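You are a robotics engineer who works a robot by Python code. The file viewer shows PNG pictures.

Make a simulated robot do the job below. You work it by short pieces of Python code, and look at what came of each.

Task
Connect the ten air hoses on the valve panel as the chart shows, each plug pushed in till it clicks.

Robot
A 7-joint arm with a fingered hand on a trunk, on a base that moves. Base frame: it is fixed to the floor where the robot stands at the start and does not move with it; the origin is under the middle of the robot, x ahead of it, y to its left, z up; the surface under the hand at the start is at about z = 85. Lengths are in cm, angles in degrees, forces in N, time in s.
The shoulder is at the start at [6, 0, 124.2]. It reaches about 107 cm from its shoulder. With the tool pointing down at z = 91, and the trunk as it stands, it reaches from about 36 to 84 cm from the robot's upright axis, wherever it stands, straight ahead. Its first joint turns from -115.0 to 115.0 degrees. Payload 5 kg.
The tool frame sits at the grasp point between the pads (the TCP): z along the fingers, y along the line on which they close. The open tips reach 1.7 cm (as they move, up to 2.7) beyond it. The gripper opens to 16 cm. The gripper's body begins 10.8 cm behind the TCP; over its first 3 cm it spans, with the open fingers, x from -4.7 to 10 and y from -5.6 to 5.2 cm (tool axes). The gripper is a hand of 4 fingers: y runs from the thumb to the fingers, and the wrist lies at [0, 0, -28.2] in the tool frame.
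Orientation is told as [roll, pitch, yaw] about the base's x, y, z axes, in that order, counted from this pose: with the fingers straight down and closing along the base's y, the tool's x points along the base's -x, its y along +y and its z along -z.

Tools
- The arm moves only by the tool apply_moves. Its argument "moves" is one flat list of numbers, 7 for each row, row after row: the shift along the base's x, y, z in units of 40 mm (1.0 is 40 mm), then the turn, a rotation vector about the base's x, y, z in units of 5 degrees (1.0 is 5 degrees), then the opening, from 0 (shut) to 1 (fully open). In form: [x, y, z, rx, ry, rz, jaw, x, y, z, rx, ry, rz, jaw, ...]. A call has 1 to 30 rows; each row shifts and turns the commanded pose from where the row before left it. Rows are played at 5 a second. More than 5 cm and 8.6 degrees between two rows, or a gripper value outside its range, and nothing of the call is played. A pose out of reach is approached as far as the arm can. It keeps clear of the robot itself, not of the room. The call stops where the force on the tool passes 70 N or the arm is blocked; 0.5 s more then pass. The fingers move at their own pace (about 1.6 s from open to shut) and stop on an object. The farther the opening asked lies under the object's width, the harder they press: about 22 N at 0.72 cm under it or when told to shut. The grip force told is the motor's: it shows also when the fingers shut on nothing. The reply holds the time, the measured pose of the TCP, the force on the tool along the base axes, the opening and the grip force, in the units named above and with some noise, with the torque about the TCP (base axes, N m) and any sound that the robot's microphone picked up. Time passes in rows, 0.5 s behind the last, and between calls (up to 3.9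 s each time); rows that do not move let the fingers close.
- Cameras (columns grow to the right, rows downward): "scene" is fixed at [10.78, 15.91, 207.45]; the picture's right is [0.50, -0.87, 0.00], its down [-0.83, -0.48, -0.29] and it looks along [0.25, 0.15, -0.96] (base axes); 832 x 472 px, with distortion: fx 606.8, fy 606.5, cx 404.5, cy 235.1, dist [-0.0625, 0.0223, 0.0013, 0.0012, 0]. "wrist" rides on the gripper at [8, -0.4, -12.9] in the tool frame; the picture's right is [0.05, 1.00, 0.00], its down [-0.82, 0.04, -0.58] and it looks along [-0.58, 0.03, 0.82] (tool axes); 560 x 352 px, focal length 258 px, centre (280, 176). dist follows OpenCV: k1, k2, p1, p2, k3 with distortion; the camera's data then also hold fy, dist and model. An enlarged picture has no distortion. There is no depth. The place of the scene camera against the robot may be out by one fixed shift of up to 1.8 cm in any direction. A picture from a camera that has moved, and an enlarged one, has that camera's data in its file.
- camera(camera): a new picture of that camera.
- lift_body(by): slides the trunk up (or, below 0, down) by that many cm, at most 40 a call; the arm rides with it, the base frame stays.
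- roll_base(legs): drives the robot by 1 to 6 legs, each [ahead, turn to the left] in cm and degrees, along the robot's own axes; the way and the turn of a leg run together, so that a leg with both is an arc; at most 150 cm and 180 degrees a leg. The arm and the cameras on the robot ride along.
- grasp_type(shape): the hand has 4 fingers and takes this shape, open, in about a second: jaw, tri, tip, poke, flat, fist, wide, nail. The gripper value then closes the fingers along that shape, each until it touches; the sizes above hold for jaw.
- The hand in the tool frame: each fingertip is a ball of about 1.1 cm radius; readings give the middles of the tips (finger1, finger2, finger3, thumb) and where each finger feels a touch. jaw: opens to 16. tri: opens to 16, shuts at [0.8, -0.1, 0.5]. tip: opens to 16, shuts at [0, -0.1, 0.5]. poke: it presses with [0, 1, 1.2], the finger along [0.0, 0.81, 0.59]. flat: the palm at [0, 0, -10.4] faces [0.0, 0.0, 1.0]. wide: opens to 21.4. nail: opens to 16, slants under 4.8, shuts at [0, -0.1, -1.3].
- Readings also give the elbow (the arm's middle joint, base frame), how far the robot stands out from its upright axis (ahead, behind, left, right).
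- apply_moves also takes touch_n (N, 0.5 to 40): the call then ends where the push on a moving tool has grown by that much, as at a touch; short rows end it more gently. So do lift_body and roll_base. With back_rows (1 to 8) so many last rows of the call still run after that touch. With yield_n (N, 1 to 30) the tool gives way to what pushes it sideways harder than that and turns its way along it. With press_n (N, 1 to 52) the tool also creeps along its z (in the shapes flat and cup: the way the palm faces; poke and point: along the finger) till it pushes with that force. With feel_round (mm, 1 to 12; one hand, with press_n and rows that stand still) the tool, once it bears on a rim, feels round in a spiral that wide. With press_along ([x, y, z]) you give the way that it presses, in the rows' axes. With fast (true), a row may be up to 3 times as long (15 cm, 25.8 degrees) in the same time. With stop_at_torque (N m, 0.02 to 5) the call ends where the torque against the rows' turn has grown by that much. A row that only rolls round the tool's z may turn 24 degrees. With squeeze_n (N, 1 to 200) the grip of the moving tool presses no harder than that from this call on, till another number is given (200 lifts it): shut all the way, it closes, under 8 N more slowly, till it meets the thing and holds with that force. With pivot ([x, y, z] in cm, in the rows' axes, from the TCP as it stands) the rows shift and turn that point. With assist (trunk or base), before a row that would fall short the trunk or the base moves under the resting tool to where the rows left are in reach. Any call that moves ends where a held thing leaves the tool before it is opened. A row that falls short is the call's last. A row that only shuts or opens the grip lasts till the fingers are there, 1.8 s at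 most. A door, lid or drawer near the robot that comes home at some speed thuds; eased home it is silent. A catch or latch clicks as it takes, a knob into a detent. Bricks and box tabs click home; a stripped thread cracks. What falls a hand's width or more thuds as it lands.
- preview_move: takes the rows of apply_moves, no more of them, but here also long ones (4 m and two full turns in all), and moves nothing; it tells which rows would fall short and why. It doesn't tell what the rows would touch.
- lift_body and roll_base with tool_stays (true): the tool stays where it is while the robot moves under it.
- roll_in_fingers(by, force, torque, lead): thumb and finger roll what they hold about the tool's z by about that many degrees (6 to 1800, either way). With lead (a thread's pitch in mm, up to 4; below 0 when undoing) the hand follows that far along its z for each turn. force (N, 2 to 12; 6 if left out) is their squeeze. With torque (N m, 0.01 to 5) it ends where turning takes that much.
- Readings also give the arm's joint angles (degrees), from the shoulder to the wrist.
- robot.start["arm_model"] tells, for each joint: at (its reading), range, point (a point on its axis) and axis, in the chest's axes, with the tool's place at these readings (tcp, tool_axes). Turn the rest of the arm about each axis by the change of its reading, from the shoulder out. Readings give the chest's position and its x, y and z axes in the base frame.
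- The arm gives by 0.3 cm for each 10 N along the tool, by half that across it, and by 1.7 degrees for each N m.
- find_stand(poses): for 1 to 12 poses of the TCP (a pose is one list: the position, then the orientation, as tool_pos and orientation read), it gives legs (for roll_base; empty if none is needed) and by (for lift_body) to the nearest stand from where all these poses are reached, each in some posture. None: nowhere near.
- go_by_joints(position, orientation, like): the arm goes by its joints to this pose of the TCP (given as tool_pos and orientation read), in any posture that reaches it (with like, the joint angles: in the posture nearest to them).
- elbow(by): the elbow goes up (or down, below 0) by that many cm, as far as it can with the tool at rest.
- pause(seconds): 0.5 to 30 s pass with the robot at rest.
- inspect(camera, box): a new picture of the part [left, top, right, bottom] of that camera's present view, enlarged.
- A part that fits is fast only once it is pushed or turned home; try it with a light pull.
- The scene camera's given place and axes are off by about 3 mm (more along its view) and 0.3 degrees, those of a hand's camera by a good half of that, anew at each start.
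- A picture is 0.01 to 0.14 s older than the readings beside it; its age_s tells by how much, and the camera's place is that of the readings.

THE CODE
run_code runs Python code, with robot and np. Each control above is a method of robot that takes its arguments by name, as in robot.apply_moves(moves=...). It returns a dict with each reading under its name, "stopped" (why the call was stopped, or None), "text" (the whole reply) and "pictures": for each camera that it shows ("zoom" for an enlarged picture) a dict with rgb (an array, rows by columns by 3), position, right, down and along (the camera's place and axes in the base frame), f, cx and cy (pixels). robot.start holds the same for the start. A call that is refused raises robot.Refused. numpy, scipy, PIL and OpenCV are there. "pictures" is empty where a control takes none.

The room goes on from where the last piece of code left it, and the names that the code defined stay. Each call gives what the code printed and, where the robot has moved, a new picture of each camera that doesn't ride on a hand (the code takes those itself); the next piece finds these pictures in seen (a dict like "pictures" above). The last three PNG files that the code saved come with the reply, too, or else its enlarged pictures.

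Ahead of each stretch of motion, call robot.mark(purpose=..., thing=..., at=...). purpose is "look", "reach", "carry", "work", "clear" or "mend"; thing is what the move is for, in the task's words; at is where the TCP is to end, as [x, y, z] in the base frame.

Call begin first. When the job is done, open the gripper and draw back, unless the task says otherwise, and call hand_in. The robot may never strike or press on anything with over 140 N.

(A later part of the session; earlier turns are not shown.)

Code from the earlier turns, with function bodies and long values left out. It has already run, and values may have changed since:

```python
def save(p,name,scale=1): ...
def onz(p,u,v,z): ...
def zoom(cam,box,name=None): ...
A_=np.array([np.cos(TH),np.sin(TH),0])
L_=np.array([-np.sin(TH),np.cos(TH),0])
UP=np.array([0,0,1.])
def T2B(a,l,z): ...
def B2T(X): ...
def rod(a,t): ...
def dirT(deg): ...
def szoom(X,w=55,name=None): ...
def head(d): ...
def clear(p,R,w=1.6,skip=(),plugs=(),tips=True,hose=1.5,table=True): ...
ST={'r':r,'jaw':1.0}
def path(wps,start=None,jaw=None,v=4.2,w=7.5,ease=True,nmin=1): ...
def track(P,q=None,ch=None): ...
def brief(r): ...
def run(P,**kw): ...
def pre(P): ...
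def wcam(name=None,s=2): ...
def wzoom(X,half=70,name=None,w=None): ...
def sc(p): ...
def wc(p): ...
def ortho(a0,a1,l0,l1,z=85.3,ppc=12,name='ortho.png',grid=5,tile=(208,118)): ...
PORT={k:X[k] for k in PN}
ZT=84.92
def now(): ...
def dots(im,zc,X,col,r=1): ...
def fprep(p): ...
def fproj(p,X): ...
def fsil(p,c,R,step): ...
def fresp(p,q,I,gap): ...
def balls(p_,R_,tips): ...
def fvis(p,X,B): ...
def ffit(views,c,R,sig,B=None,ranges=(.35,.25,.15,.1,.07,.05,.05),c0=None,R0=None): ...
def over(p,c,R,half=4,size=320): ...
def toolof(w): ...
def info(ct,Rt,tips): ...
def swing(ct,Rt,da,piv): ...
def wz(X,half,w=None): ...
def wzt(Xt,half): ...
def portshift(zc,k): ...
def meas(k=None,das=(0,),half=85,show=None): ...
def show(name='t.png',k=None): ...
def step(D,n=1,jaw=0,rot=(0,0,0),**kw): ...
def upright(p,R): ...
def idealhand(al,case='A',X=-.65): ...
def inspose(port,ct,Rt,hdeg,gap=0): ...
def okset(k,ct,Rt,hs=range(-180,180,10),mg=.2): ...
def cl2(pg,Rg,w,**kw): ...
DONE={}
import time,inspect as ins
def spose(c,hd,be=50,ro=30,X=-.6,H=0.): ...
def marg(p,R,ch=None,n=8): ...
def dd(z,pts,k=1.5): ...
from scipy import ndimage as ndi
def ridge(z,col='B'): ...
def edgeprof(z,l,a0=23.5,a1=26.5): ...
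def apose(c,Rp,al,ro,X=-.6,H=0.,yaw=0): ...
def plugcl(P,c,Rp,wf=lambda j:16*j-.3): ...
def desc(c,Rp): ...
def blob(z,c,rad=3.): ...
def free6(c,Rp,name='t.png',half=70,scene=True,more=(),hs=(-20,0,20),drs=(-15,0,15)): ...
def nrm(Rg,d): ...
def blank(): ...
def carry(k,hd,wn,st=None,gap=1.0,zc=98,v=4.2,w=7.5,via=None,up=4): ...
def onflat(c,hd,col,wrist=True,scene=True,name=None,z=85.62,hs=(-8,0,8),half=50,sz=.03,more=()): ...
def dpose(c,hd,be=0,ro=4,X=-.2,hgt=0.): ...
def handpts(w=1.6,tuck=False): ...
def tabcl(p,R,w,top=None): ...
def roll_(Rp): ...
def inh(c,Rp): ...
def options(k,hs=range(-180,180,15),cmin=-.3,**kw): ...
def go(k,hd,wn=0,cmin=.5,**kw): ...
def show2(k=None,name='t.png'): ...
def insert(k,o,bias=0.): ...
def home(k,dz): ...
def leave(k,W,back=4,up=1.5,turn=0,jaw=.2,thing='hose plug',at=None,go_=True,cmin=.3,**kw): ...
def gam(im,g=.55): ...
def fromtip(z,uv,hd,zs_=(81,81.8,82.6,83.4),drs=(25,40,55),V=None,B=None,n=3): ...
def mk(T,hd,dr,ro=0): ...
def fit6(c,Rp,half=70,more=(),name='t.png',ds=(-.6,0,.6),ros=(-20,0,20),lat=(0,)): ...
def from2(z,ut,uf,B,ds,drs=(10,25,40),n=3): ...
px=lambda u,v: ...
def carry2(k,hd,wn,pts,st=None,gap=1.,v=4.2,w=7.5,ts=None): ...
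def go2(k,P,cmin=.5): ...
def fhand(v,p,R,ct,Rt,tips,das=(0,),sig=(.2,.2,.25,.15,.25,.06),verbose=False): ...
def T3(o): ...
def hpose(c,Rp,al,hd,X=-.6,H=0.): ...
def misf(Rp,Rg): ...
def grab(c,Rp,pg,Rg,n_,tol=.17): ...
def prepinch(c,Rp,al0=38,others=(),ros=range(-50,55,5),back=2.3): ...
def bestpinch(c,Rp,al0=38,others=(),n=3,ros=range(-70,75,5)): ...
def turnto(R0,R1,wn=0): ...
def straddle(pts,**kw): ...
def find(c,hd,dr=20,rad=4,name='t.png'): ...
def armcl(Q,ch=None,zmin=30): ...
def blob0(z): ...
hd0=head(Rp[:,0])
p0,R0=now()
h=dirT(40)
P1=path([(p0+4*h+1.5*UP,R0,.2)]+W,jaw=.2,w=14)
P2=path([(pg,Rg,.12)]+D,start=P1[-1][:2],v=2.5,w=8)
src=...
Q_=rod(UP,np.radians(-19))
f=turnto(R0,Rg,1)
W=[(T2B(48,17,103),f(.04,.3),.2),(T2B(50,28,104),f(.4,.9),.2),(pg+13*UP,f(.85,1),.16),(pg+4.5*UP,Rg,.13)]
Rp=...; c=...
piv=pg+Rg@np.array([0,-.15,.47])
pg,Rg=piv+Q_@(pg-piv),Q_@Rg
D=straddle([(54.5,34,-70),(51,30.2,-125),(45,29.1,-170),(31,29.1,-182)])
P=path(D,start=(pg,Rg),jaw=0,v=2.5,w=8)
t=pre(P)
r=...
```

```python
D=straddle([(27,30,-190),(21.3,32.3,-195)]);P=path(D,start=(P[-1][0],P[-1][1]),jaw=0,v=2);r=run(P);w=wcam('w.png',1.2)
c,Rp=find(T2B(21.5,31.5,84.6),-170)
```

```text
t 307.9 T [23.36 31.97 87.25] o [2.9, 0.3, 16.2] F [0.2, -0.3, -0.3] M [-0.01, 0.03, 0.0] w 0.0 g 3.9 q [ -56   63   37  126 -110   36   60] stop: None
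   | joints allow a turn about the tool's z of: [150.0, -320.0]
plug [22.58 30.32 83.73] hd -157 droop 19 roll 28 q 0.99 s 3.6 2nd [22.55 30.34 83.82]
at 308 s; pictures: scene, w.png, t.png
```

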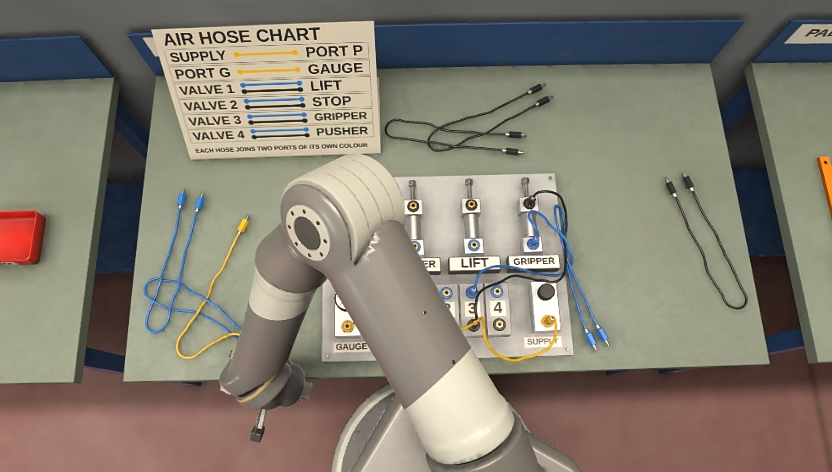

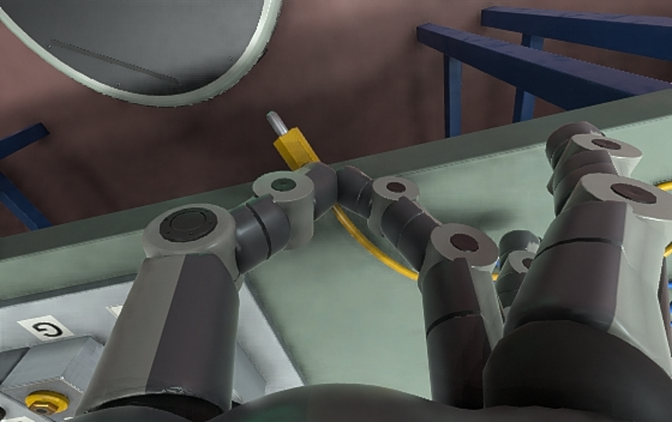

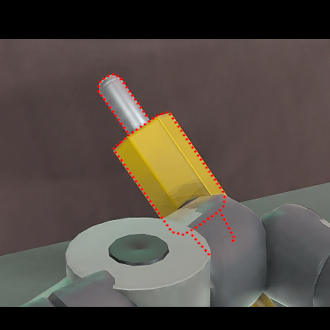

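```python
def onedge(c,Rp):
    """slide a fitted hanging plug along the view ray till its hose rests on the bench edge"""
    z=ST['zz'];v=(z['position']-c)/np.linalg.norm(z['position']-c);d=Rp[:,0]
    def hgt(s):
        x=c+s*v;T=B2T(x);e=np.interp(T[1],[-60,-26,29,60],[25.1,25.1,24.6,24.5]);t=(T[0]-e)/(d@A_);return x[2]-t*d[2]-ZT-(.27 if t>2.2 else .42 if t>1.3 else .75)
    ss=np.arange(-2,2,.02);s=ss[np.argmin([abs(hgt(s)) for s in ss])];return c+s*v,s
c,s=onedge(c,Rp);print(B2T(c),s)
def topinch(c,Rp,al0=38,others=(),back=2.3,fit=True):
    pg,Rg=bestpinch(c,Rp,al0,others,1);p0,R0=now();robot.mark(purpose='reach',thing='hose plug',at=pg.tolist())
    P=path([(p0+.6*UP,R0,.17),(pg+back*nrm(Rg,Rp[:,0]),Rg,.17)],v=1.8,w=8);t=pre(P)
    if not t.startswith('every'): print(t);blank();return c,Rp,None,None
    run(P);c,Rp=find(c,head(Rp[:,0]),20,3.5);print('edge check',round(onedge(c,Rp)[1],2));pg,Rg=bestpinch(c,Rp,al0,others,2);return c,Rp,pg,Rg
c,Rp,pg,Rg=topinch(c,Rp)
```

```text
[22.32 30.43 84.35] 0.6800000000000024
cost 5.5 al 52 ro -10 X -0.15 H 0.12 yaw 0 cl 0.09 mis 12 sh 0.0 (2.7, 'b0', [0, -5, -2])
t 309.9 T [21.74 30.74 87.17] o [-9.8, 19.0, 47.9] F [-0.8, 1.2, -0.8] M [0.0, 0.0, 0.0] w 2.59 g 0.1 q [-54  72  43 109 -72  58 -22] stop: None
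   | joints allow a turn about the tool's z of: [250.0, -150.0]
plug [22.26 30.42 84.49] hd -157 droop 19 roll 29 q 1.00 s 3.5 2nd [22.26 30.43 84.5 ]
edge check -0.18
cost 4.0 al 46 ro -10 X -0.15 H 0.12 yaw 0 cl 0.09 mis 11 sh 0.0 (2.7, 'b0', [0, -5, -2])
cost 4.1 al 46 ro -10 X -0.15 H 0.00 yaw 0 cl 0.05 mis 11 sh 0.0 (2.6, 'b0', [0, -5, -2])
at 310 s; pictures: scene, t.png
```

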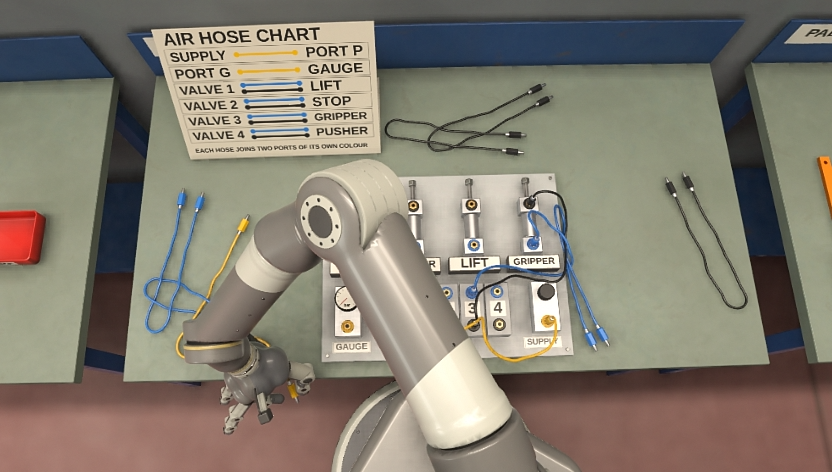

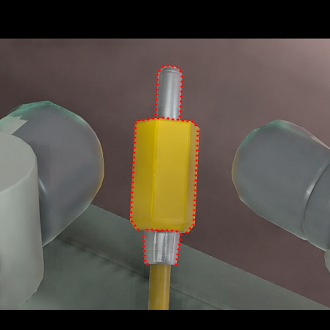

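```python
if grab(c,Rp,pg,Rg,nrm(Rg,Rp[:,0])): options('GA',up=5,zc=97,via=(29,27))
```

```text
t 311.1 T [22.52 30.69 84.98] o [-10.5, 23.8, 46.4] F [0.4, -0.8, 0.6] M [0.04, 0.01, 0.01] w 2.37 g 0.0 q [-53  77  42 102 -69  61 -30] stop: None
   | touch: [-, -, -, [-1.15, -3.07, -0.04]]
   | joints allow a turn about the tool's z of: [260.0, -140.0]
c [ 0.03 -0.14  0.57] alpha 46.2 side 0.7 pinch X -0.08 H 0.05 q 0.92 tilt 70.3 
w 1.21 g 21.9 ['touch: [-, [-0.16, 0.78, 0.66], -, [0.13, -0.59, 0.21]]']
c [ 0.08 -0.02  0.38] alpha 45.7 side -2.0 pinch X 0.00 H -0.10 q 0.95 tilt 70.3 
GA -180 (0.3, 'box3', [1, -2, 2]) ['w0 turn -20 e 0.4 m 1 j4']
GA -165 (0.3, 'box3', [1, -2, 2]) []
GA -150 (0.3, 'box3', [1, -2, 2]) []
GA -135 (0.3, 'box3', [1, -2, 2]) []
GA -120 (0.0, 'box4', [0, -3, 0]) []
GA -105 (-0.3, 'box4', [0, -3, 0]) ['w0 turn 54 e 0.6 m 1 j4']
GA -45 (-0.2, 'box4', [0, -3, -1]) ['w-1 turn -245 e 0.0 m 26 j4']
GA -30 (-0.1, 'G', [3, 9, -2]) ['w-1 turn -230 e 0.0 m 31 j4']
GA 45 (-0.2, 'P', [-3, 10, 0]) ['w0 turn -155 e 0.0 m 40 j4']
GA 60 (-0.3, 'box4', [3, 9, -1]) ['w0 turn -140 e 0.0 m 41 j4']
GA 75 (-0.1, 'box4', [0, 3, 0]) ['w0 turn -125 e 0.0 m 40 j4']
GA 90 (-0.3, 'box4', [3, 9, -1]) ['w0 turn -110 e 0.0 m 37 j1']
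GA 105 (0.0, 'box4', [0, 3, 0]) ['w0 turn -95 e 0.0 m 35 j1']
GA 120 (0.3, 'box3', [1, -2, 2]) ['w0 turn -80 e 0.0 m 29 j4']
GA 135 (0.3, 'box3', [1, -2, 2]) ['w0 turn -65 e 0.0 m 22 j4']
GA 150 (0.3, 'box3', [1, -2, 2]) ['w0 turn -50 e 0.0 m 14 j4']
GA 165 (0.3, 'box3', [1, -2, 2]) ['w0 turn -35 e 0.0 m 6 j4']
at 312 s; pictures: scene, t.png
```

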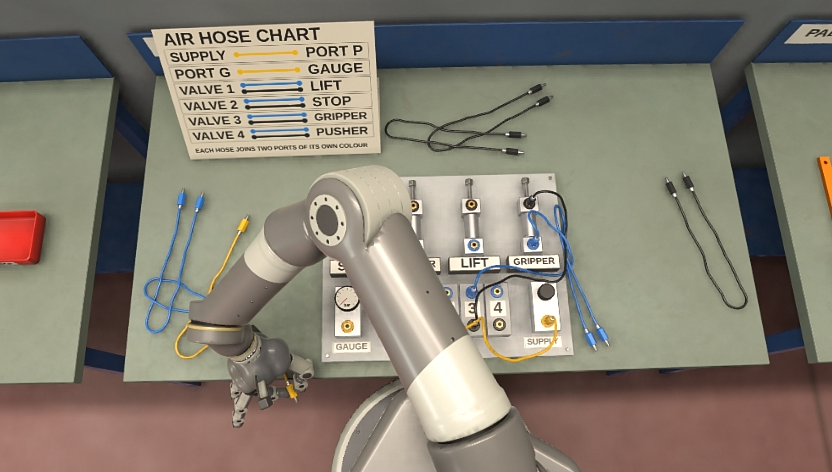

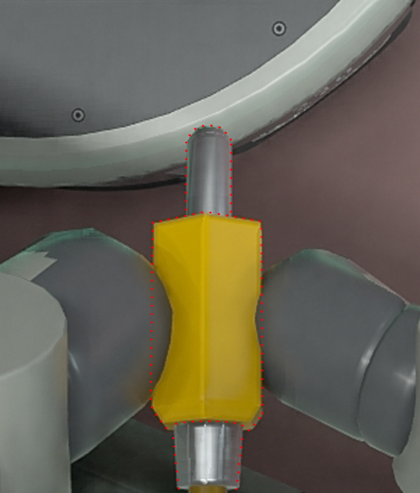

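```python
o=go2('GA',carry2('GA',165,0,[(23,31,90),(29,27,96.5)],w=8))
```

```text
13 clear 0.6 every row is in reach
t 315.3 T [33.75 19.42 93.93] o [3.0, -45.7, 12.1] F [0.2, 0.2, -1.6] M [-0.02, -0.02, 0.02] w 1.14 g 21.3 q [ -82   58   18  137 -130   76   83] stop: None
   | touch: [-, [-0.11, 0.82, 0.56], -, [0.12, -0.6, 0.29]]
   | joints allow a turn about the tool's z of: [120.0, -110.0]
c [-0.   -0.03  0.5 ] alpha 48.6 side -3.3 pinch X -0.03 H 0.05 q 0.92 tilt 3.1  | tip-port [0.07 0.19 0.85] portshift [-0.05 -0.18  0.01] 0.71
at 315 s; pictures: scene, t.png
```

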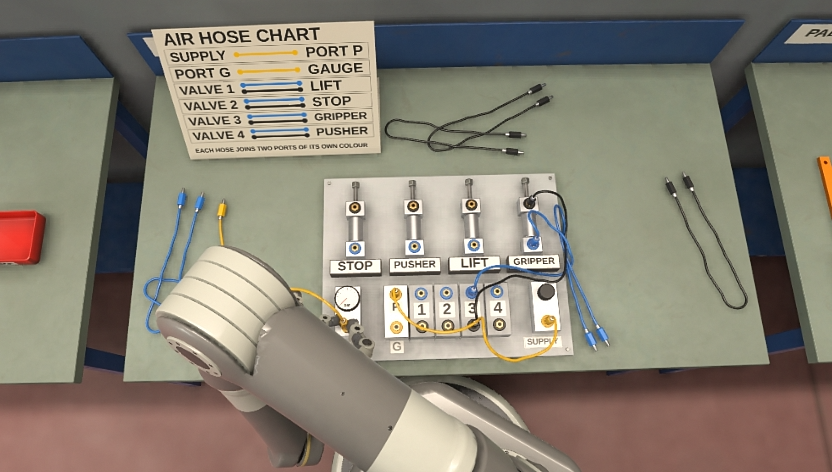

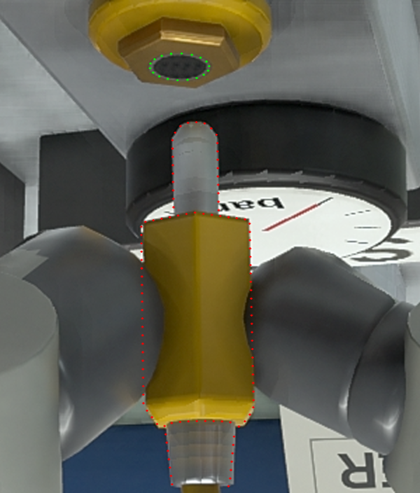

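```python
print(insert('GA',o,bias=-.02))
```

```text
enter depth 0.49 F [0.9, 0.0, 4.9] None
push F [2.7, 0.3, 16.9] snap True None ['heard: snap']
pull F [1.1, -0.2, -10.2]
c [ 0.06 -0.02  0.52] alpha 49.0 side -2.7 pinch X -0.06 H 0.00 q 0.72 tilt 1.2  | tip-port [ 0.   -0.1  -1.34] portshift [-0.01 -0.03 -0.02] 0.00
True
at 318 s; pictures: scene, t.png
```

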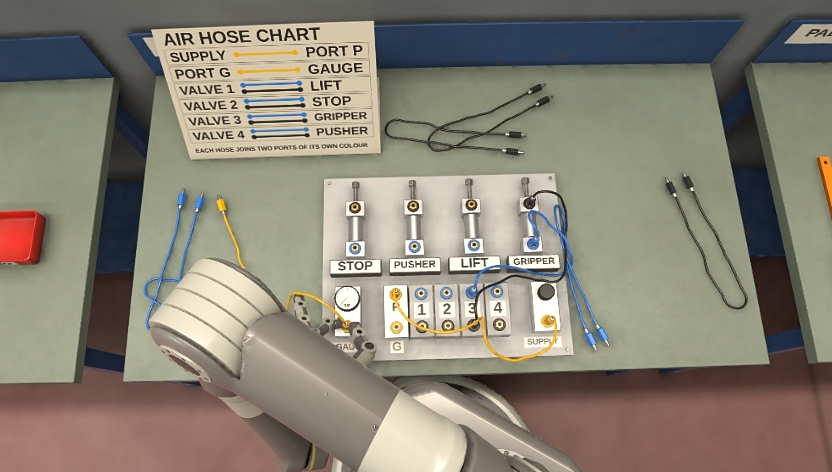

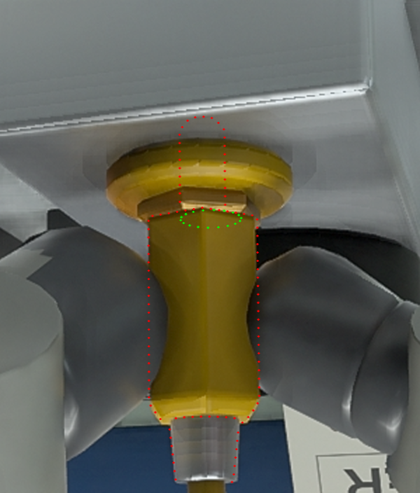

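```python
p0,R0=now();pg,Rg=dpose(T2B(31,37,85.62),-150);f=turnto(R0,Rg)
r=leave('GA',[(T2B(24,25,96),f(.1,.35),.2),(T2B(27,36,100),f(.7,.9),.16)],back=3.5,up=1,thing='blue hose plug',at=pg,w=8)
if r: w=wcam('t.png',1.6)
```

```text
turn 48
11 [1.1, 4.0, 6.9, 8.3, 9, 9, 9, 9, 9, 9] every row is in reach
t 322.2 T [26.8  36.05 99.98] o [1.0, -3.2, 46.8] F [-0.7, 0.2, 0.1] M [-0.01, -0.01, 0.03] w 2.75 g 0.1 q [-51  48  48 124 -81  44   2] stop: None
   | joints allow a turn about the tool's z of: [230.0, -170.0]
at 322 s; pictures: scene, t.png
```

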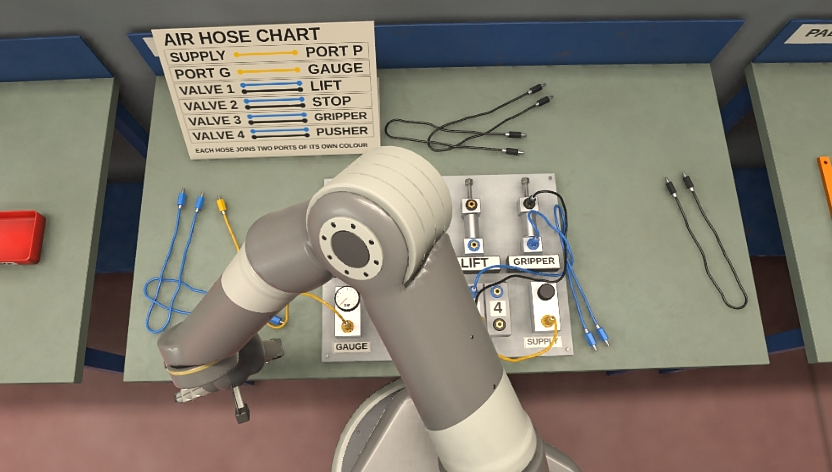

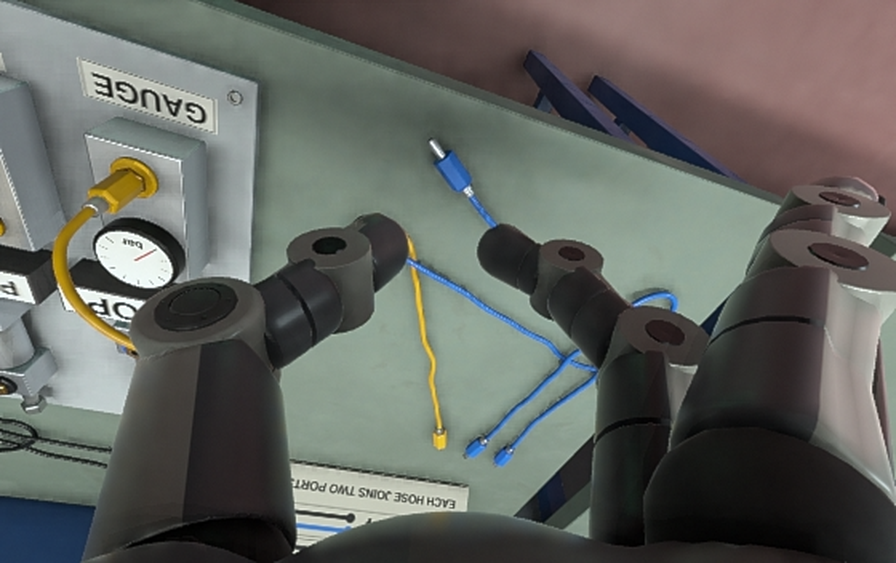

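```python
W_=wc(w);c0=onz(W_,453/1.6,170/1.6,85.62);hd0=head(onz(W_,432/1.6,140/1.6,85.62)-onz(W_,472/1.6,195/1.6,85.62));c,Rp=onflat(c0,hd0,'B',scene=False,name=None);hd0=head(Rp[:,0]);T=B2T(c)
def edge_(l): return np.interp(l,[-60,-26,29,60],[25.1,25.1,24.6,24.5])
def spinch(c,hd,yaw=0,X=-2.45,ro=3,case=0):
    pg,Rg=dpose(c,hd,X=X,hgt=.12,ro=ro);Q=rod(UP,np.radians(yaw));piv=pg+Rg@np.array([0,-.15,.47]);return piv+Q@(pg-piv),Q@Rg
def overedge(l,hd,out=3.3,ro=3):
    """way points that push the plug's middle this far past the front edge, dipping once the tips are clear of it"""
    e=edge_(l);d=dirT(hd);da=-(d@A_);W=[]
    for pa,dz in ((e+1.0,0),(e-.7,-.05),(e-out+2.15*da-.25,-.75)):
        x=T2B(pa,l+(pa-e)*(d@L_)/(d@A_),85.62);p,R=dpose(x,hd,X=0,hgt=.12,ro=ro);W.append((p+dz*UP,R,0))
    return W
pg,Rg=spinch(c,hd0,-12)
D=overedge(T[1]-1.0,-172,3.6);P1=path([(pg+4*UP,Rg,.12),(pg,Rg,.11)],v=3);P2=path(D,start=(pg,Rg),jaw=0,v=1.6,w=8)
print([float(round(tabcl(p,R,.1),2)) for p,R,j in P2],[[x for x in cl2(p,R,1.8) if x[1]!='T'][0][:2] for p,R,j in P1[-2:]+P2[::3]],pre(P1+P2[1:]))
```

```text
plug [29.45 37.52 85.65] hd -126 droop 3 roll 0 q 0.95 s 4.1
[0.23, 0.23, 0.23, 0.23, 0.22, 0.21, 0.19, 0.21, 0.58] [(10.9, 'b0'), (10.3, 'b0'), (10.3, 'b0'), (8.3, 'b0'), (6.8, 'b0')] every row is in reach
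at 322 s; pictures: scene, t.png
```

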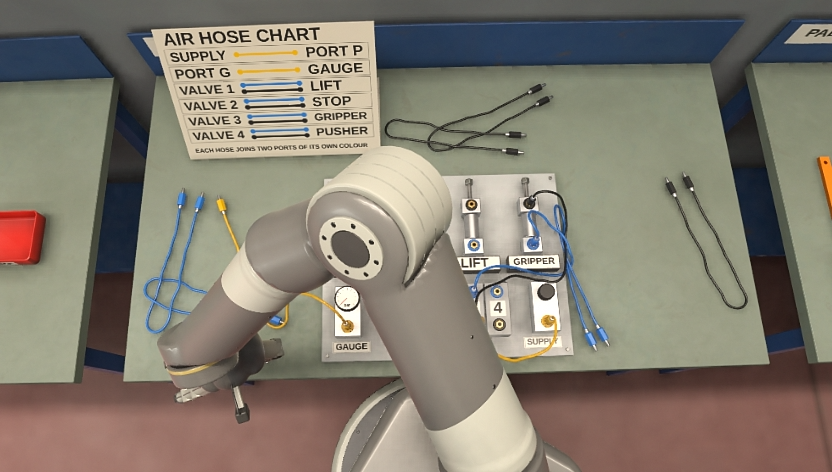

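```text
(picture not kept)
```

```python
robot.mark(purpose='reach',thing='blue hose plug',at=pg.tolist())
r=run(P1);r=step([0,0,0],1,0,squeeze_n=4);print([l for l in r['text'].split('\n') if l.startswith('touch')])
D=overedge(39,-172,3.8);P2=path(D,start=(pg,Rg),jaw=0,v=1.6,w=8);robot.mark(purpose='carry',thing='blue hose plug to the bench edge',at=P2[-1][0].tolist());r=run(P2)
c,Rp=find(T2B(21.3,37.5,84.3),-150);c,s=onedge(c,Rp);print(B2T(c),s)
```

```text
t 324.1 T [30.84 39.61 87.12] o [3.2, 0.4, 73.3] F [-0.2, 0.6, -0.2] M [0.03, -0.02, 0.01] w 1.7 g 0.1 q [-54  69  41 106 -85  42 -32] stop: None
   | joints allow a turn about the tool's z of: [300.0, -140.0]
['touch: [-, -, -, [0.32, -0.18, 1.12]]']
t 327.2 T [22.83 38.89 86.28] o [3.2, -0.1, 39.1] F [-0.2, 0.7, 0.4] M [0.02, -0.05, 0.04] w 0.01 g 2.7 q [-62  67  38 116 -98  37  28] stop: None
   | joints allow a turn about the tool's z of: [170.0, -200.0]
plug [22.35 38.17 83.49] hd -142 droop 31 roll -12 q 1.00 s 4.5 2nd [22.33 38.17 83.53]
[22.36 38.17 83.47] -0.01999999999999824
at 327 s; pictures: scene, t.png
```

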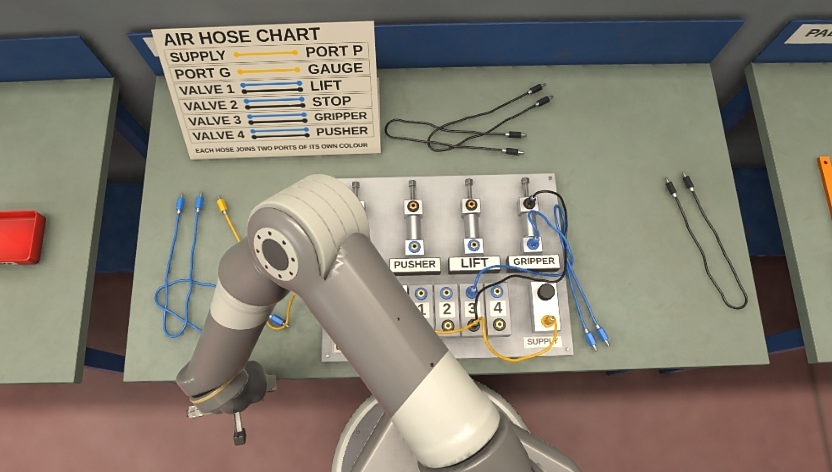

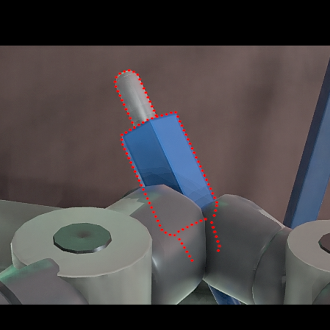

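```python
c,Rp=mk((22.3,38.1,84.2),-142,21,-12);c,Rp,pg,Rg=topinch(c,Rp)
```

```text
cost 2.4 al 40 ro -25 X -0.15 H 0.12 yaw 0 cl 0.13 mis 7 sh 0.0 (10.1, 'b0', [0, -5, -2])
t 329.0 T [21.18 38.76 86.8 ] o [-25.6, 25.0, 48.2] F [0.0, 0.8, 0.7] M [-0.02, 0.01, 0.0] w 2.71 g 0.0 q [-74  82  40  77 -68  88 -45] stop: None
   | joints allow a turn about the tool's z of: [240.0, -130.0]
plug [22.07 38.08 84.57] hd -140 droop 16 roll -9 q 1.00 s 4.8 2nd [22.07 38.07 84.57]
edge check -0.32
cost 0.5 al 40 ro -25 X -0.45 H 0.00 yaw 0 cl 0.13 mis 4 sh 0.0 (10.5, 'b0', [0, -5, -2])
cost 0.8 al 40 ro -25 X -0.30 H 0.00 yaw 0 cl 0.20 mis 4 sh 0.0 (10.5, 'b0', [0, -5, -2])
at 329 s; pictures: scene, t.png
```

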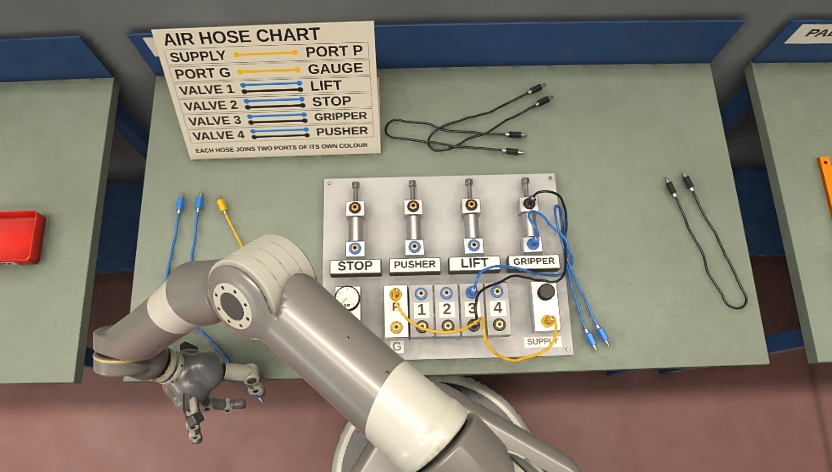

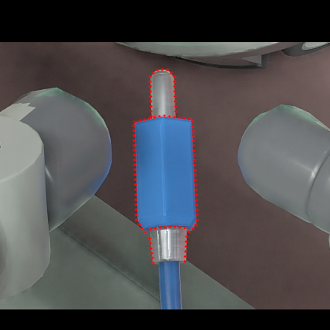

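```python
if grab(c,Rp,pg,Rg,nrm(Rg,Rp[:,0])): options('1b',up=6,zc=104,via=(42,24),cmin=-.1)
```

```text
t 330.3 T [22.45 38.6  84.99] o [-28.1, 29.4, 49.8] F [-0.9, -0.1, 0.7] M [-0.01, -0.03, -0.04] w 2.44 g 0.0 q [-77  86  37  68 -68  96 -56] stop: None
   | touch: [-, -, -, [-1.08, -2.71, 0.71]]
   | joints allow a turn about the tool's z of: [250.0, -110.0]
c [ 0.26 -0.17  0.71] alpha 40.5 side 0.0 pinch X -0.33 H -0.06 q 0.97 tilt 74.4 
w 1.07 g 22.6 ['touch: [-, [0.03, 0.65, 0.63], -, [-0.03, -0.7, 0.43]]']
c [ 0.31 -0.12  0.62] alpha 39.8 side -0.9 pinch X -0.30 H -0.18 q 0.95 tilt 74.2 
1b -165 (0.3, 'P', [0, 4, -1]) []
1b -120 (0.1, 'box1', [3, 10, 0]) ['w0 turn 32 e 0.0 m 1 j4']
1b -105 (0.5, 'box1', [3, 10, 0]) ['w0 turn 47 e 0.0 m 7 j4']
1b -90 (0.4, 'box1', [3, 10, 0]) ['w0 turn 62 e 0.0 m 8 j7']
1b 60 (0.4, 'P', [0, -5, -4]) ['w0 turn -147 e 0.0 m 35 j1']
1b 105 (0.3, 'box11', [3, 10, 0]) ['w0 turn -102 e 0.0 m 21 j4']
at 331 s; pictures: scene, t.png
```

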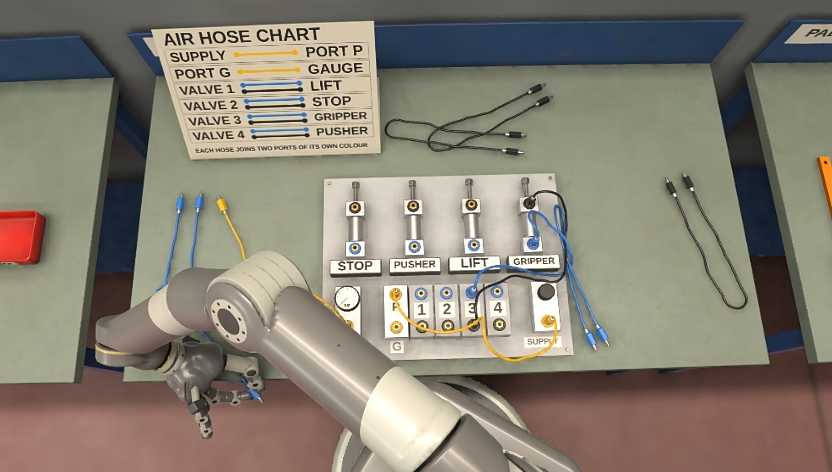

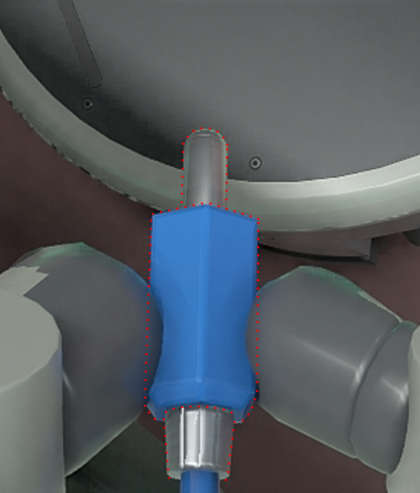

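```python
def okr(k,ct,Rt,extra=(),mg=.1,hose=1.0):
    D0=dict(DONE);DONE.update({e:1 for e in extra if e!=k});o=[]
    for hd in range(-180,180,5):
        pi,Ri=inspose(k,ct,Rt,hd,-1.45);a=min(clear(pi,Ri,1.0,skip=[k],hose=hose)[0][0],clear(pi+.1*UP,Ri,2.2,skip=[k],hose=hose)[0][0])
        if a>=mg: o.append(hd)
    DONE.clear();DONE.update(D0);s=[]
    for x in o:
        if s and x-s[-1][1]<=5: s[-1][1]=x
        else: s.append([x,x])
    return ' '.join('%d..%d'%tuple(t) for t in s)
ct,Rt=ST['ct'],ST['Rt']
print('1b now',okr('1b',ct,Rt));print('2b now',okr('2b',ct,Rt))
for al,X in ((30,-.6),(40,-.3),(48,0)):
    ch_=idealhand(al,'A',X);print('--',al,X)
    for k,ex in (('1b',['2b']),('2b',['1b']),('4b',[]),('1k',['1b','2b','4b','G']),('2k',['1b','2b','4b','1k']),('1k',['1b','2b','4b','2k']),('4k',['4b']),('G',['1b','1k'])): print(k,ex,okr(k,*ch_,ex))
blank()
```

```text
1b now -170..-165 -120..-85 60..65 105..105
2b now -120..-105 10..10 65..95
-- 30 -0.6
1b ['2b'] -130..-75 50..65 95..130
2b ['1b'] -130..-100 -60..-55 50..95 115..130
4b [] -135..-130 -105..-75 70..85 110..130
1k ['1b', '2b', '4b', 'G'] -165..-90 -50..-50 50..50 120..125
2k ['1b', '2b', '4b', '1k'] -130..-90 -50..-50 50..50
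1k ['1b', '2b', '4b', '2k'] -130..-90 -50..-50 50..50 120..125 155..155
4k ['4b'] -165..-90 -50..-45 50..55 120..125
G ['1b', '1k'] -130..-90 -50..-50 45..50 90..105
-- 40 -0.3
1b ['2b'] -120..-85 60..60 105..105
2b ['1b'] -120..-105 60..90
4b [] -105..-85 65..80
1k ['1b', '2b', '4b', 'G'] -170..-85
2k ['1b', '2b', '4b', '1k'] -120..-85
1k ['1b', '2b', '4b', '2k'] -120..-85 155..155 170..170
4k ['4b'] -170..-85
G ['1b', '1k'] -120..-85 85..85 100..100
-- 48 0
1b ['2b'] -115..-100
2b ['1b'] 65..90
4b [] -105..-105 65..75
1k ['1b', '2b', '4b', 'G'] -170..-105
2k ['1b', '2b', '4b', '1k'] -115..-105
1k ['1b', '2b', '4b', '2k'] -115..-105
4k ['4b'] -170..-85
G ['1b', '1k'] -115..-105
at 331 s; pictures: t.png
```

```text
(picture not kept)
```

```python
pi,Ri=inspose('1b',ct,Rt,-103,1.);T=B2T(pi)
P=carry2('1b',-103,0,[(23,39,91),(36,36,101),(47,21,105),(T[0]+1.5,T[1]+1.5,102)],ts=[.03,.35,.8,.97,1]);print(track(P)[1:]);o=go2('1b',P)
```

```text
(np.float64(0.019557519588980492), array([35.29, 59.51, 87.98,  8.46, 87.82, 69.31, 32.73]))
20 clear 2.3 every row is in reach
t 335.7 T [40.28  4.69 94.47] o [1.3, -39.9, 106.4] F [0.2, 1.2, 0.0] M [0.01, 0.0, 0.02] w 1.08 g 21.8 q [  42   77   51  135  -84   19 -133] stop: None
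   | touch: [-, [0.01, 0.67, 0.46], -, [-0.07, -0.64, 0.31]]
   | joints allow a turn about the tool's z of: [360.0, -40.0]
c [ 0.25 -0.09  0.68] alpha 45.5 side -2.7 pinch X -0.33 H -0.04 q 0.91 tilt 5.8  | tip-port [ 0.05 -0.21  1.06] portshift [ 0.1  -0.04 -0.07] 0.40
at 336 s; pictures: scene, t.png
```

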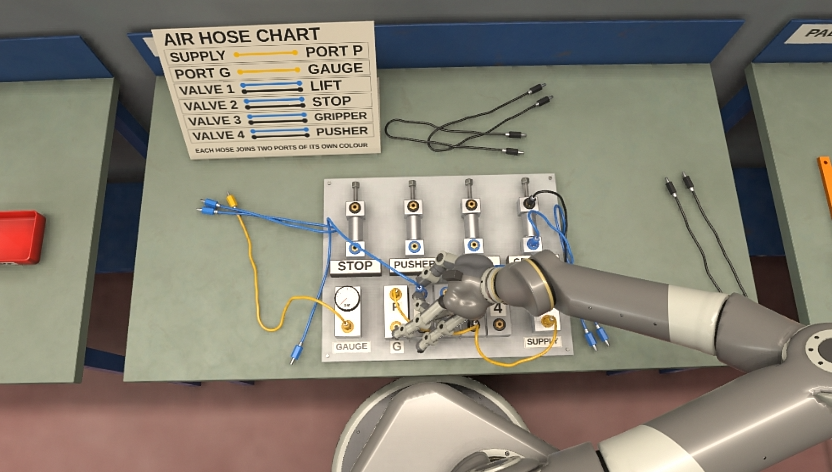

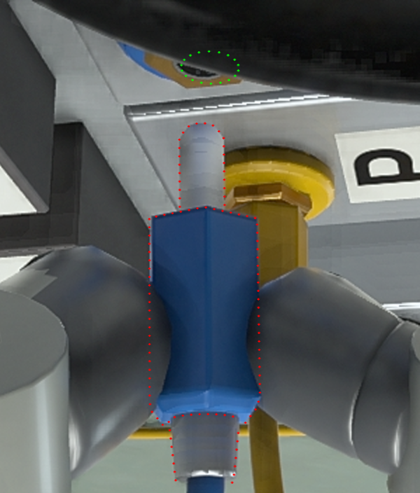

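```python
ST['port']=PORT['1b']+T2B(.12,-.04,-.03);print(insert('1b',o,bias=.0));ortho(22,70,0,58,ppc=13,name='ortho.png')
```

```text
enter depth 0.41 F [0.5, -0.9, 3.7] None
push F [1.5, -2.3, 16.5] snap True None ['heard: snap']
pull F [0.8, -2.9, -6.9]
c [ 0.36 -0.11  0.56] alpha 45.0 side -2.6 pinch X -0.31 H -0.20 q 0.69 tilt 1.0  | tip-port [ 0.13 -0.3  -1.3 ] portshift [ 0.11 -0.05 -0.15] 0.35
True
at 339 s; pictures: scene, t.png, ortho.png
```

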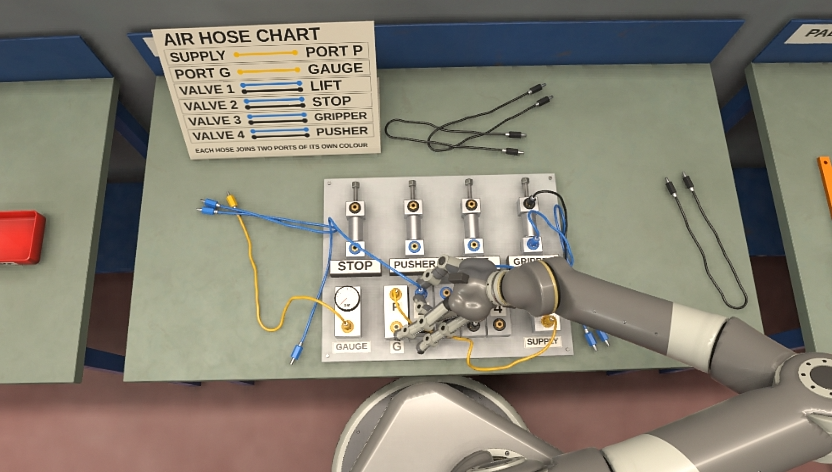

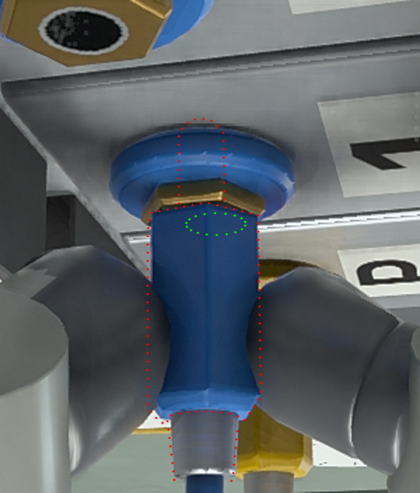

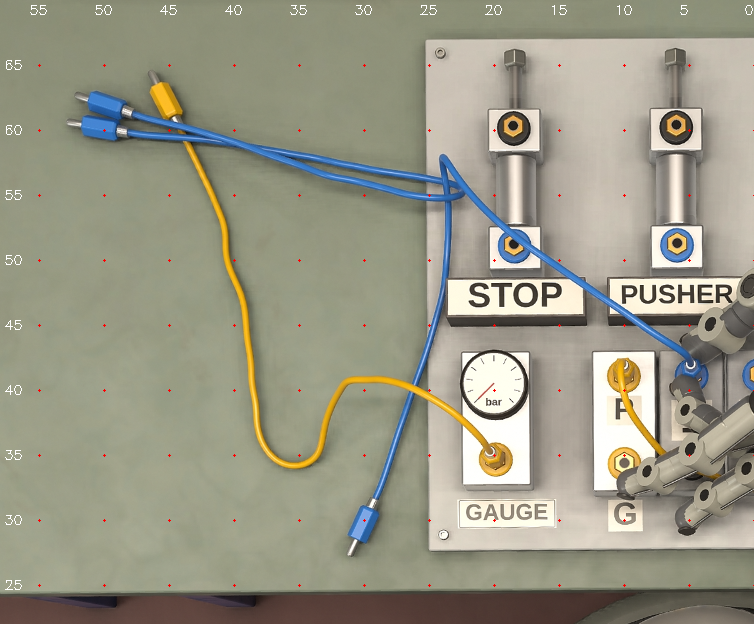

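```python
ca,Ra=onflat(T2B(60.1,50.3,85.62),88,'B',wrist=False,sz=.15,hs=(0,));cb,Rb=onflat(T2B(62,49.8,85.62),75,'B',wrist=False,sz=.15,hs=(0,))
def bpose(x,hd,be=0,ro=3,hgt=.12):
    """tips straddle at x; the camera is on the hose's side"""
    return dpose(np.array([x[0],x[1],85.62]),hd+180,be=-be,ro=ro,X=0,hgt=hgt)
m_=(ca-2.5*Ra[:,0]+cb-2.5*Rb[:,0])/2;print(B2T(m_));pg,Rg=bpose(m_,82,10);p0,R0=now();f=turnto(R0,Rg)
W=[(T2B(41,1,104),f(0,.1),.2),(T2B(50,22,106),f(.3,.7),.2),(pg+12*UP,f(.9,1),.22),(pg+4.5*UP,Rg,.22)]
D=[(*bpose(T2B(a,l,0),h,b),0) for a,l,h,b in ((52,50,100,8),(41,50.5,120,3),(31,48,138,0),(23.3,47.5,145,0))]
P1=path([(p0+2.5*dirT(-103)+3*UP,R0,.2)]+W,jaw=.2,w=8);P2=path([(pg,Rg,.2)]+D,start=P1[-1][:2],v=2.5,w=8)
print(len(P1),len(P2),pre(P1),'|',pre(P1+P2[1:]));print(track(P1+P2[1:])[1:],[cl2(p,R,3)[1][:2] for p,R,j in P2[:4]])
```

```text
plug [59.99 50.   85.72] hd 80 droop 0 roll -1 q 0.92 s 4.2
plug [61.71 49.51 85.68] hd 71 droop 2 roll 1 q 0.90 s 4.2
[60.24 47.34 85.76]
turn 7
20 19 every row is in reach | every row is in reach
(np.float64(0.018886861356092122), array([43.36, 68.94, 74.88, 10.01, 82.82, 99.37, 17.88])) [(4.6, 'T'), (4.2, 'chart'), (4.2, 'chart'), (5.7, 'chart')]
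at 339 s; pictures: scene, t.png
```

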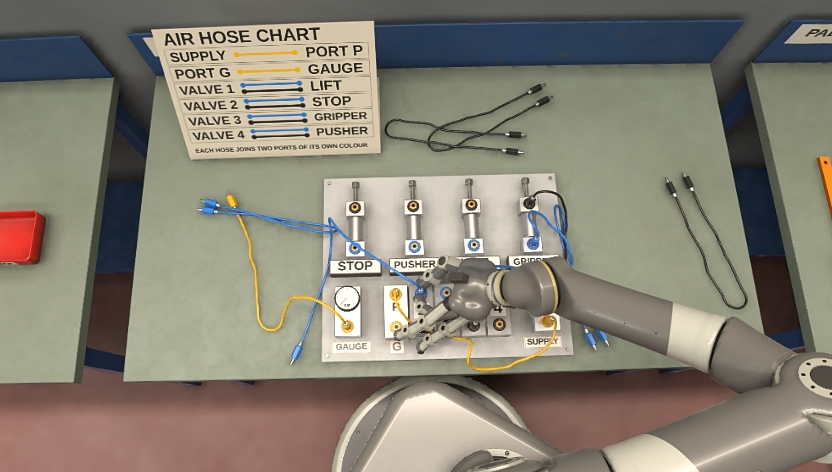

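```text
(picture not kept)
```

```python
r=leave('1b',W,back=2.5,up=3,thing='blue hose plugs',at=pg,w=8)
if r:
    ca,Ra=onflat(ca,head(Ra[:,0]),'B',scene=False,hs=(0,),z=ca[2]);cb,Rb=onflat(cb,head(Rb[:,0]),'B',scene=False,hs=(0,),z=cb[2])
    z=wc(wzoom(m_,110));m_=(ca-2.5*Ra[:,0]+cb-2.5*Rb[:,0])/2;pg,Rg=bpose(m_,82,10)
    save(dd(z,[m_,ca,cb]+[np.r_[(pg+Rg@np.array([0,y,.5]))[:2],85.6] for y in (-2.9,2.6)],1),'t.png')
```

```text
20 [1.8, 4.8, 7.1, 8.1, 8.6, 8.9, 9, 9, 9, 9, 9, 9, 9, 7.7, 6.2, 4.8, 4.2, 4.2, 4.2] every row is in reach
t 344.1 T [60.07 47.34 91.92] o [3.2, -10.3, 113.1] F [0.6, -0.4, -1.0] M [-0.01, 0.0, 0.0] w 3.6 g 0.0 q [ -49   86   53   53  -73   66 -131] stop: None
   | joints allow a turn about the tool's z of: [350.0, -40.0]
plug [59.93 49.44 85.72] hd 80 droop 2 roll -0 q 0.96 s 4.0
plug [61.59 48.97 85.71] hd 71 droop 4 roll -1 q 0.90 s 4.1
at 344 s; pictures: scene, t.png
```

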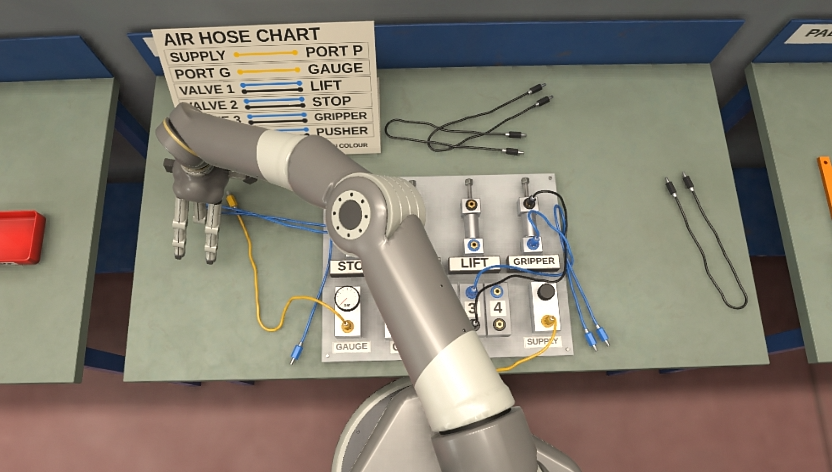

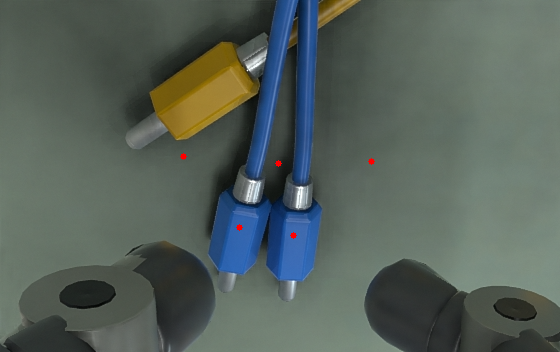

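```python
m_=(ca-2.2*Ra[:,0]+cb-2.2*Rb[:,0])/2;pg,Rg=bpose(m_,78,10)
r=run(path([(pg,Rg,.16)],v=1.6));r=step([0,0,0],1,0,squeeze_n=4);brief(r)
D=[(*bpose(T2B(a,l,0),h,b),0) for a,l,h,b in ((52,50,100,8),(41,50.3,120,3),(31,48,138,0))]
robot.mark(purpose='carry',thing='blue hose plugs to the bench edge',at=T2B(23.3,47.5,87.2).tolist())
P=path(D,start=(pg,Rg),jaw=0,v=2.3,w=8);r=run(P);w=wcam('t.png',1.2)
```

```text
t 345.4 T [60.18 47.11 87.49] o [3.1, -10.0, 108.7] F [0.3, 0.1, -0.3] M [0.01, 0.01, -0.02] w 2.44 g 0.0 q [ -50   89   52   50  -72   62 -126] stop: None
   | joints allow a turn about the tool's z of: [310.0, -40.0]
t 350.5 T [60.2  47.14 87.52] o [3.0, -10.0, 108.7] F [0.3, -0.1, 3.0] M [0.03, 0.0, 0.03] w 0.81 g 4.1 q [ -50   89   52   50  -72   62 -126] stop: None
   | mean force: [-0.15, -0.24, 1.76]
   | touch: [-, [-0.63, 0.67, 1.67], -, [-0.39, -1.39, 1.47]]
   | joints allow a turn about the tool's z of: [310.0, -40.0]
t 354.0 T [31.14 47.99 87.43] o [2.7, 0.2, 169.0] F [0.5, -0.4, 1.2] M [0.02, 0.0, 0.04] w 0.73 g 4.2 q [ -61   78   49   88  -86   61 -139] stop: None
   | touch: [-, [-0.71, 0.46, 1.6], -, [-0.54, -1.4, 1.38]]
   | joints allow a turn about the tool's z of: [360.0, -30.0]
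at 354 s; pictures: scene, t.png
```

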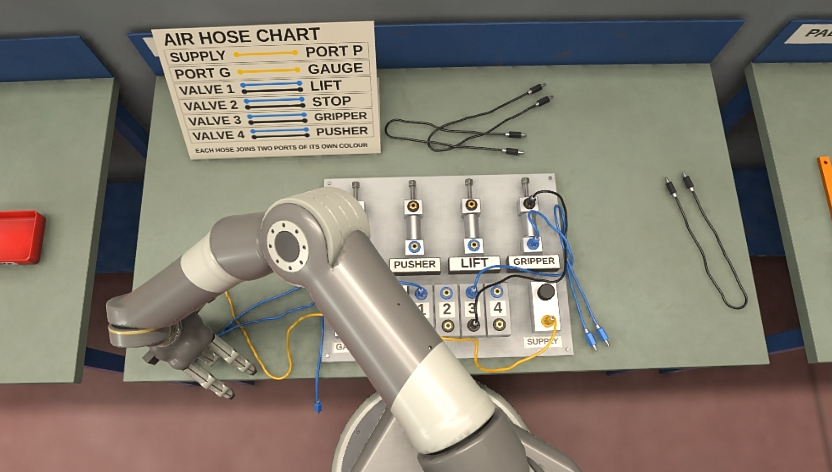

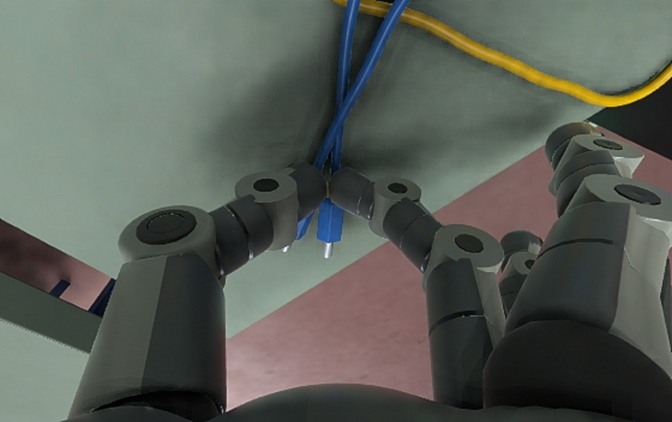

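```python
D=[(*bpose(T2B(a,l,0),h,0),0) for a,l,h in ((26,49.3,146),(22.9,50,148))];D[1]=(D[1][0]-.35*UP,*D[1][1:])
P=path(D,start=P[-1][:2],jaw=0,v=1.8);print([float(round(tabcl(p,R,.8),2)) for p,R,j in P],pre(P));r=run(P)
z=wc(wzt([-2,0,3],110));save(z,'t.png',1.2)
```

```text
[0.19, 0.19, 0.19, 0.19, 0.16, -0.04, 0.08] every row is in reach
t 357.6 T [23.02 50.03 86.93] o [3.0, -0.1, 179.3] F [0.3, -0.1, 0.5] M [-0.02, -0.02, -0.03] w 0.3 g 0.1 q [ -67   78   50   91  -88   61 -139] stop: None
   | joints allow a turn about the tool's z of: [310.0, -30.0]
at 358 s; pictures: scene, t.png
```

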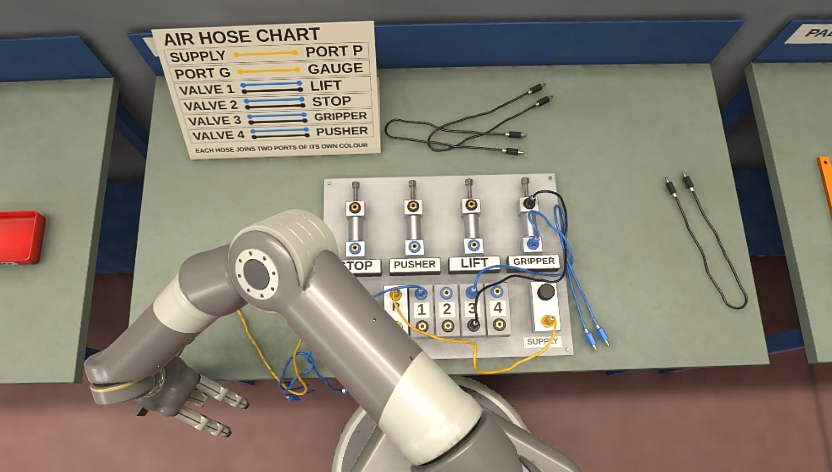

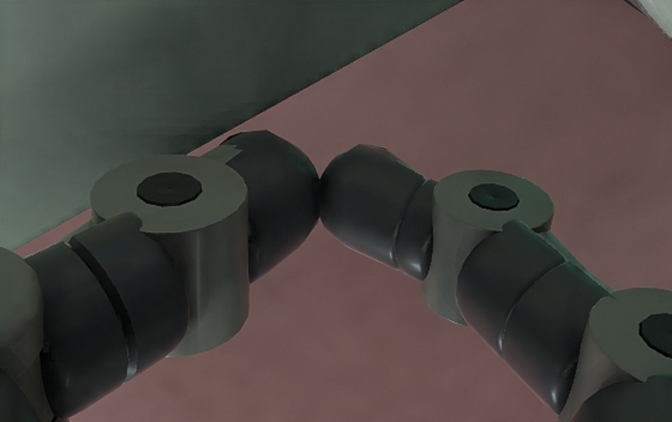

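```python
time.sleep(4);w=wcam('w.png',1.6);z=sc(zoom('scene',[230,320,390,411]));save(z,'t.png')
```

```text
at 362 s; pictures: w.png, t.png
```

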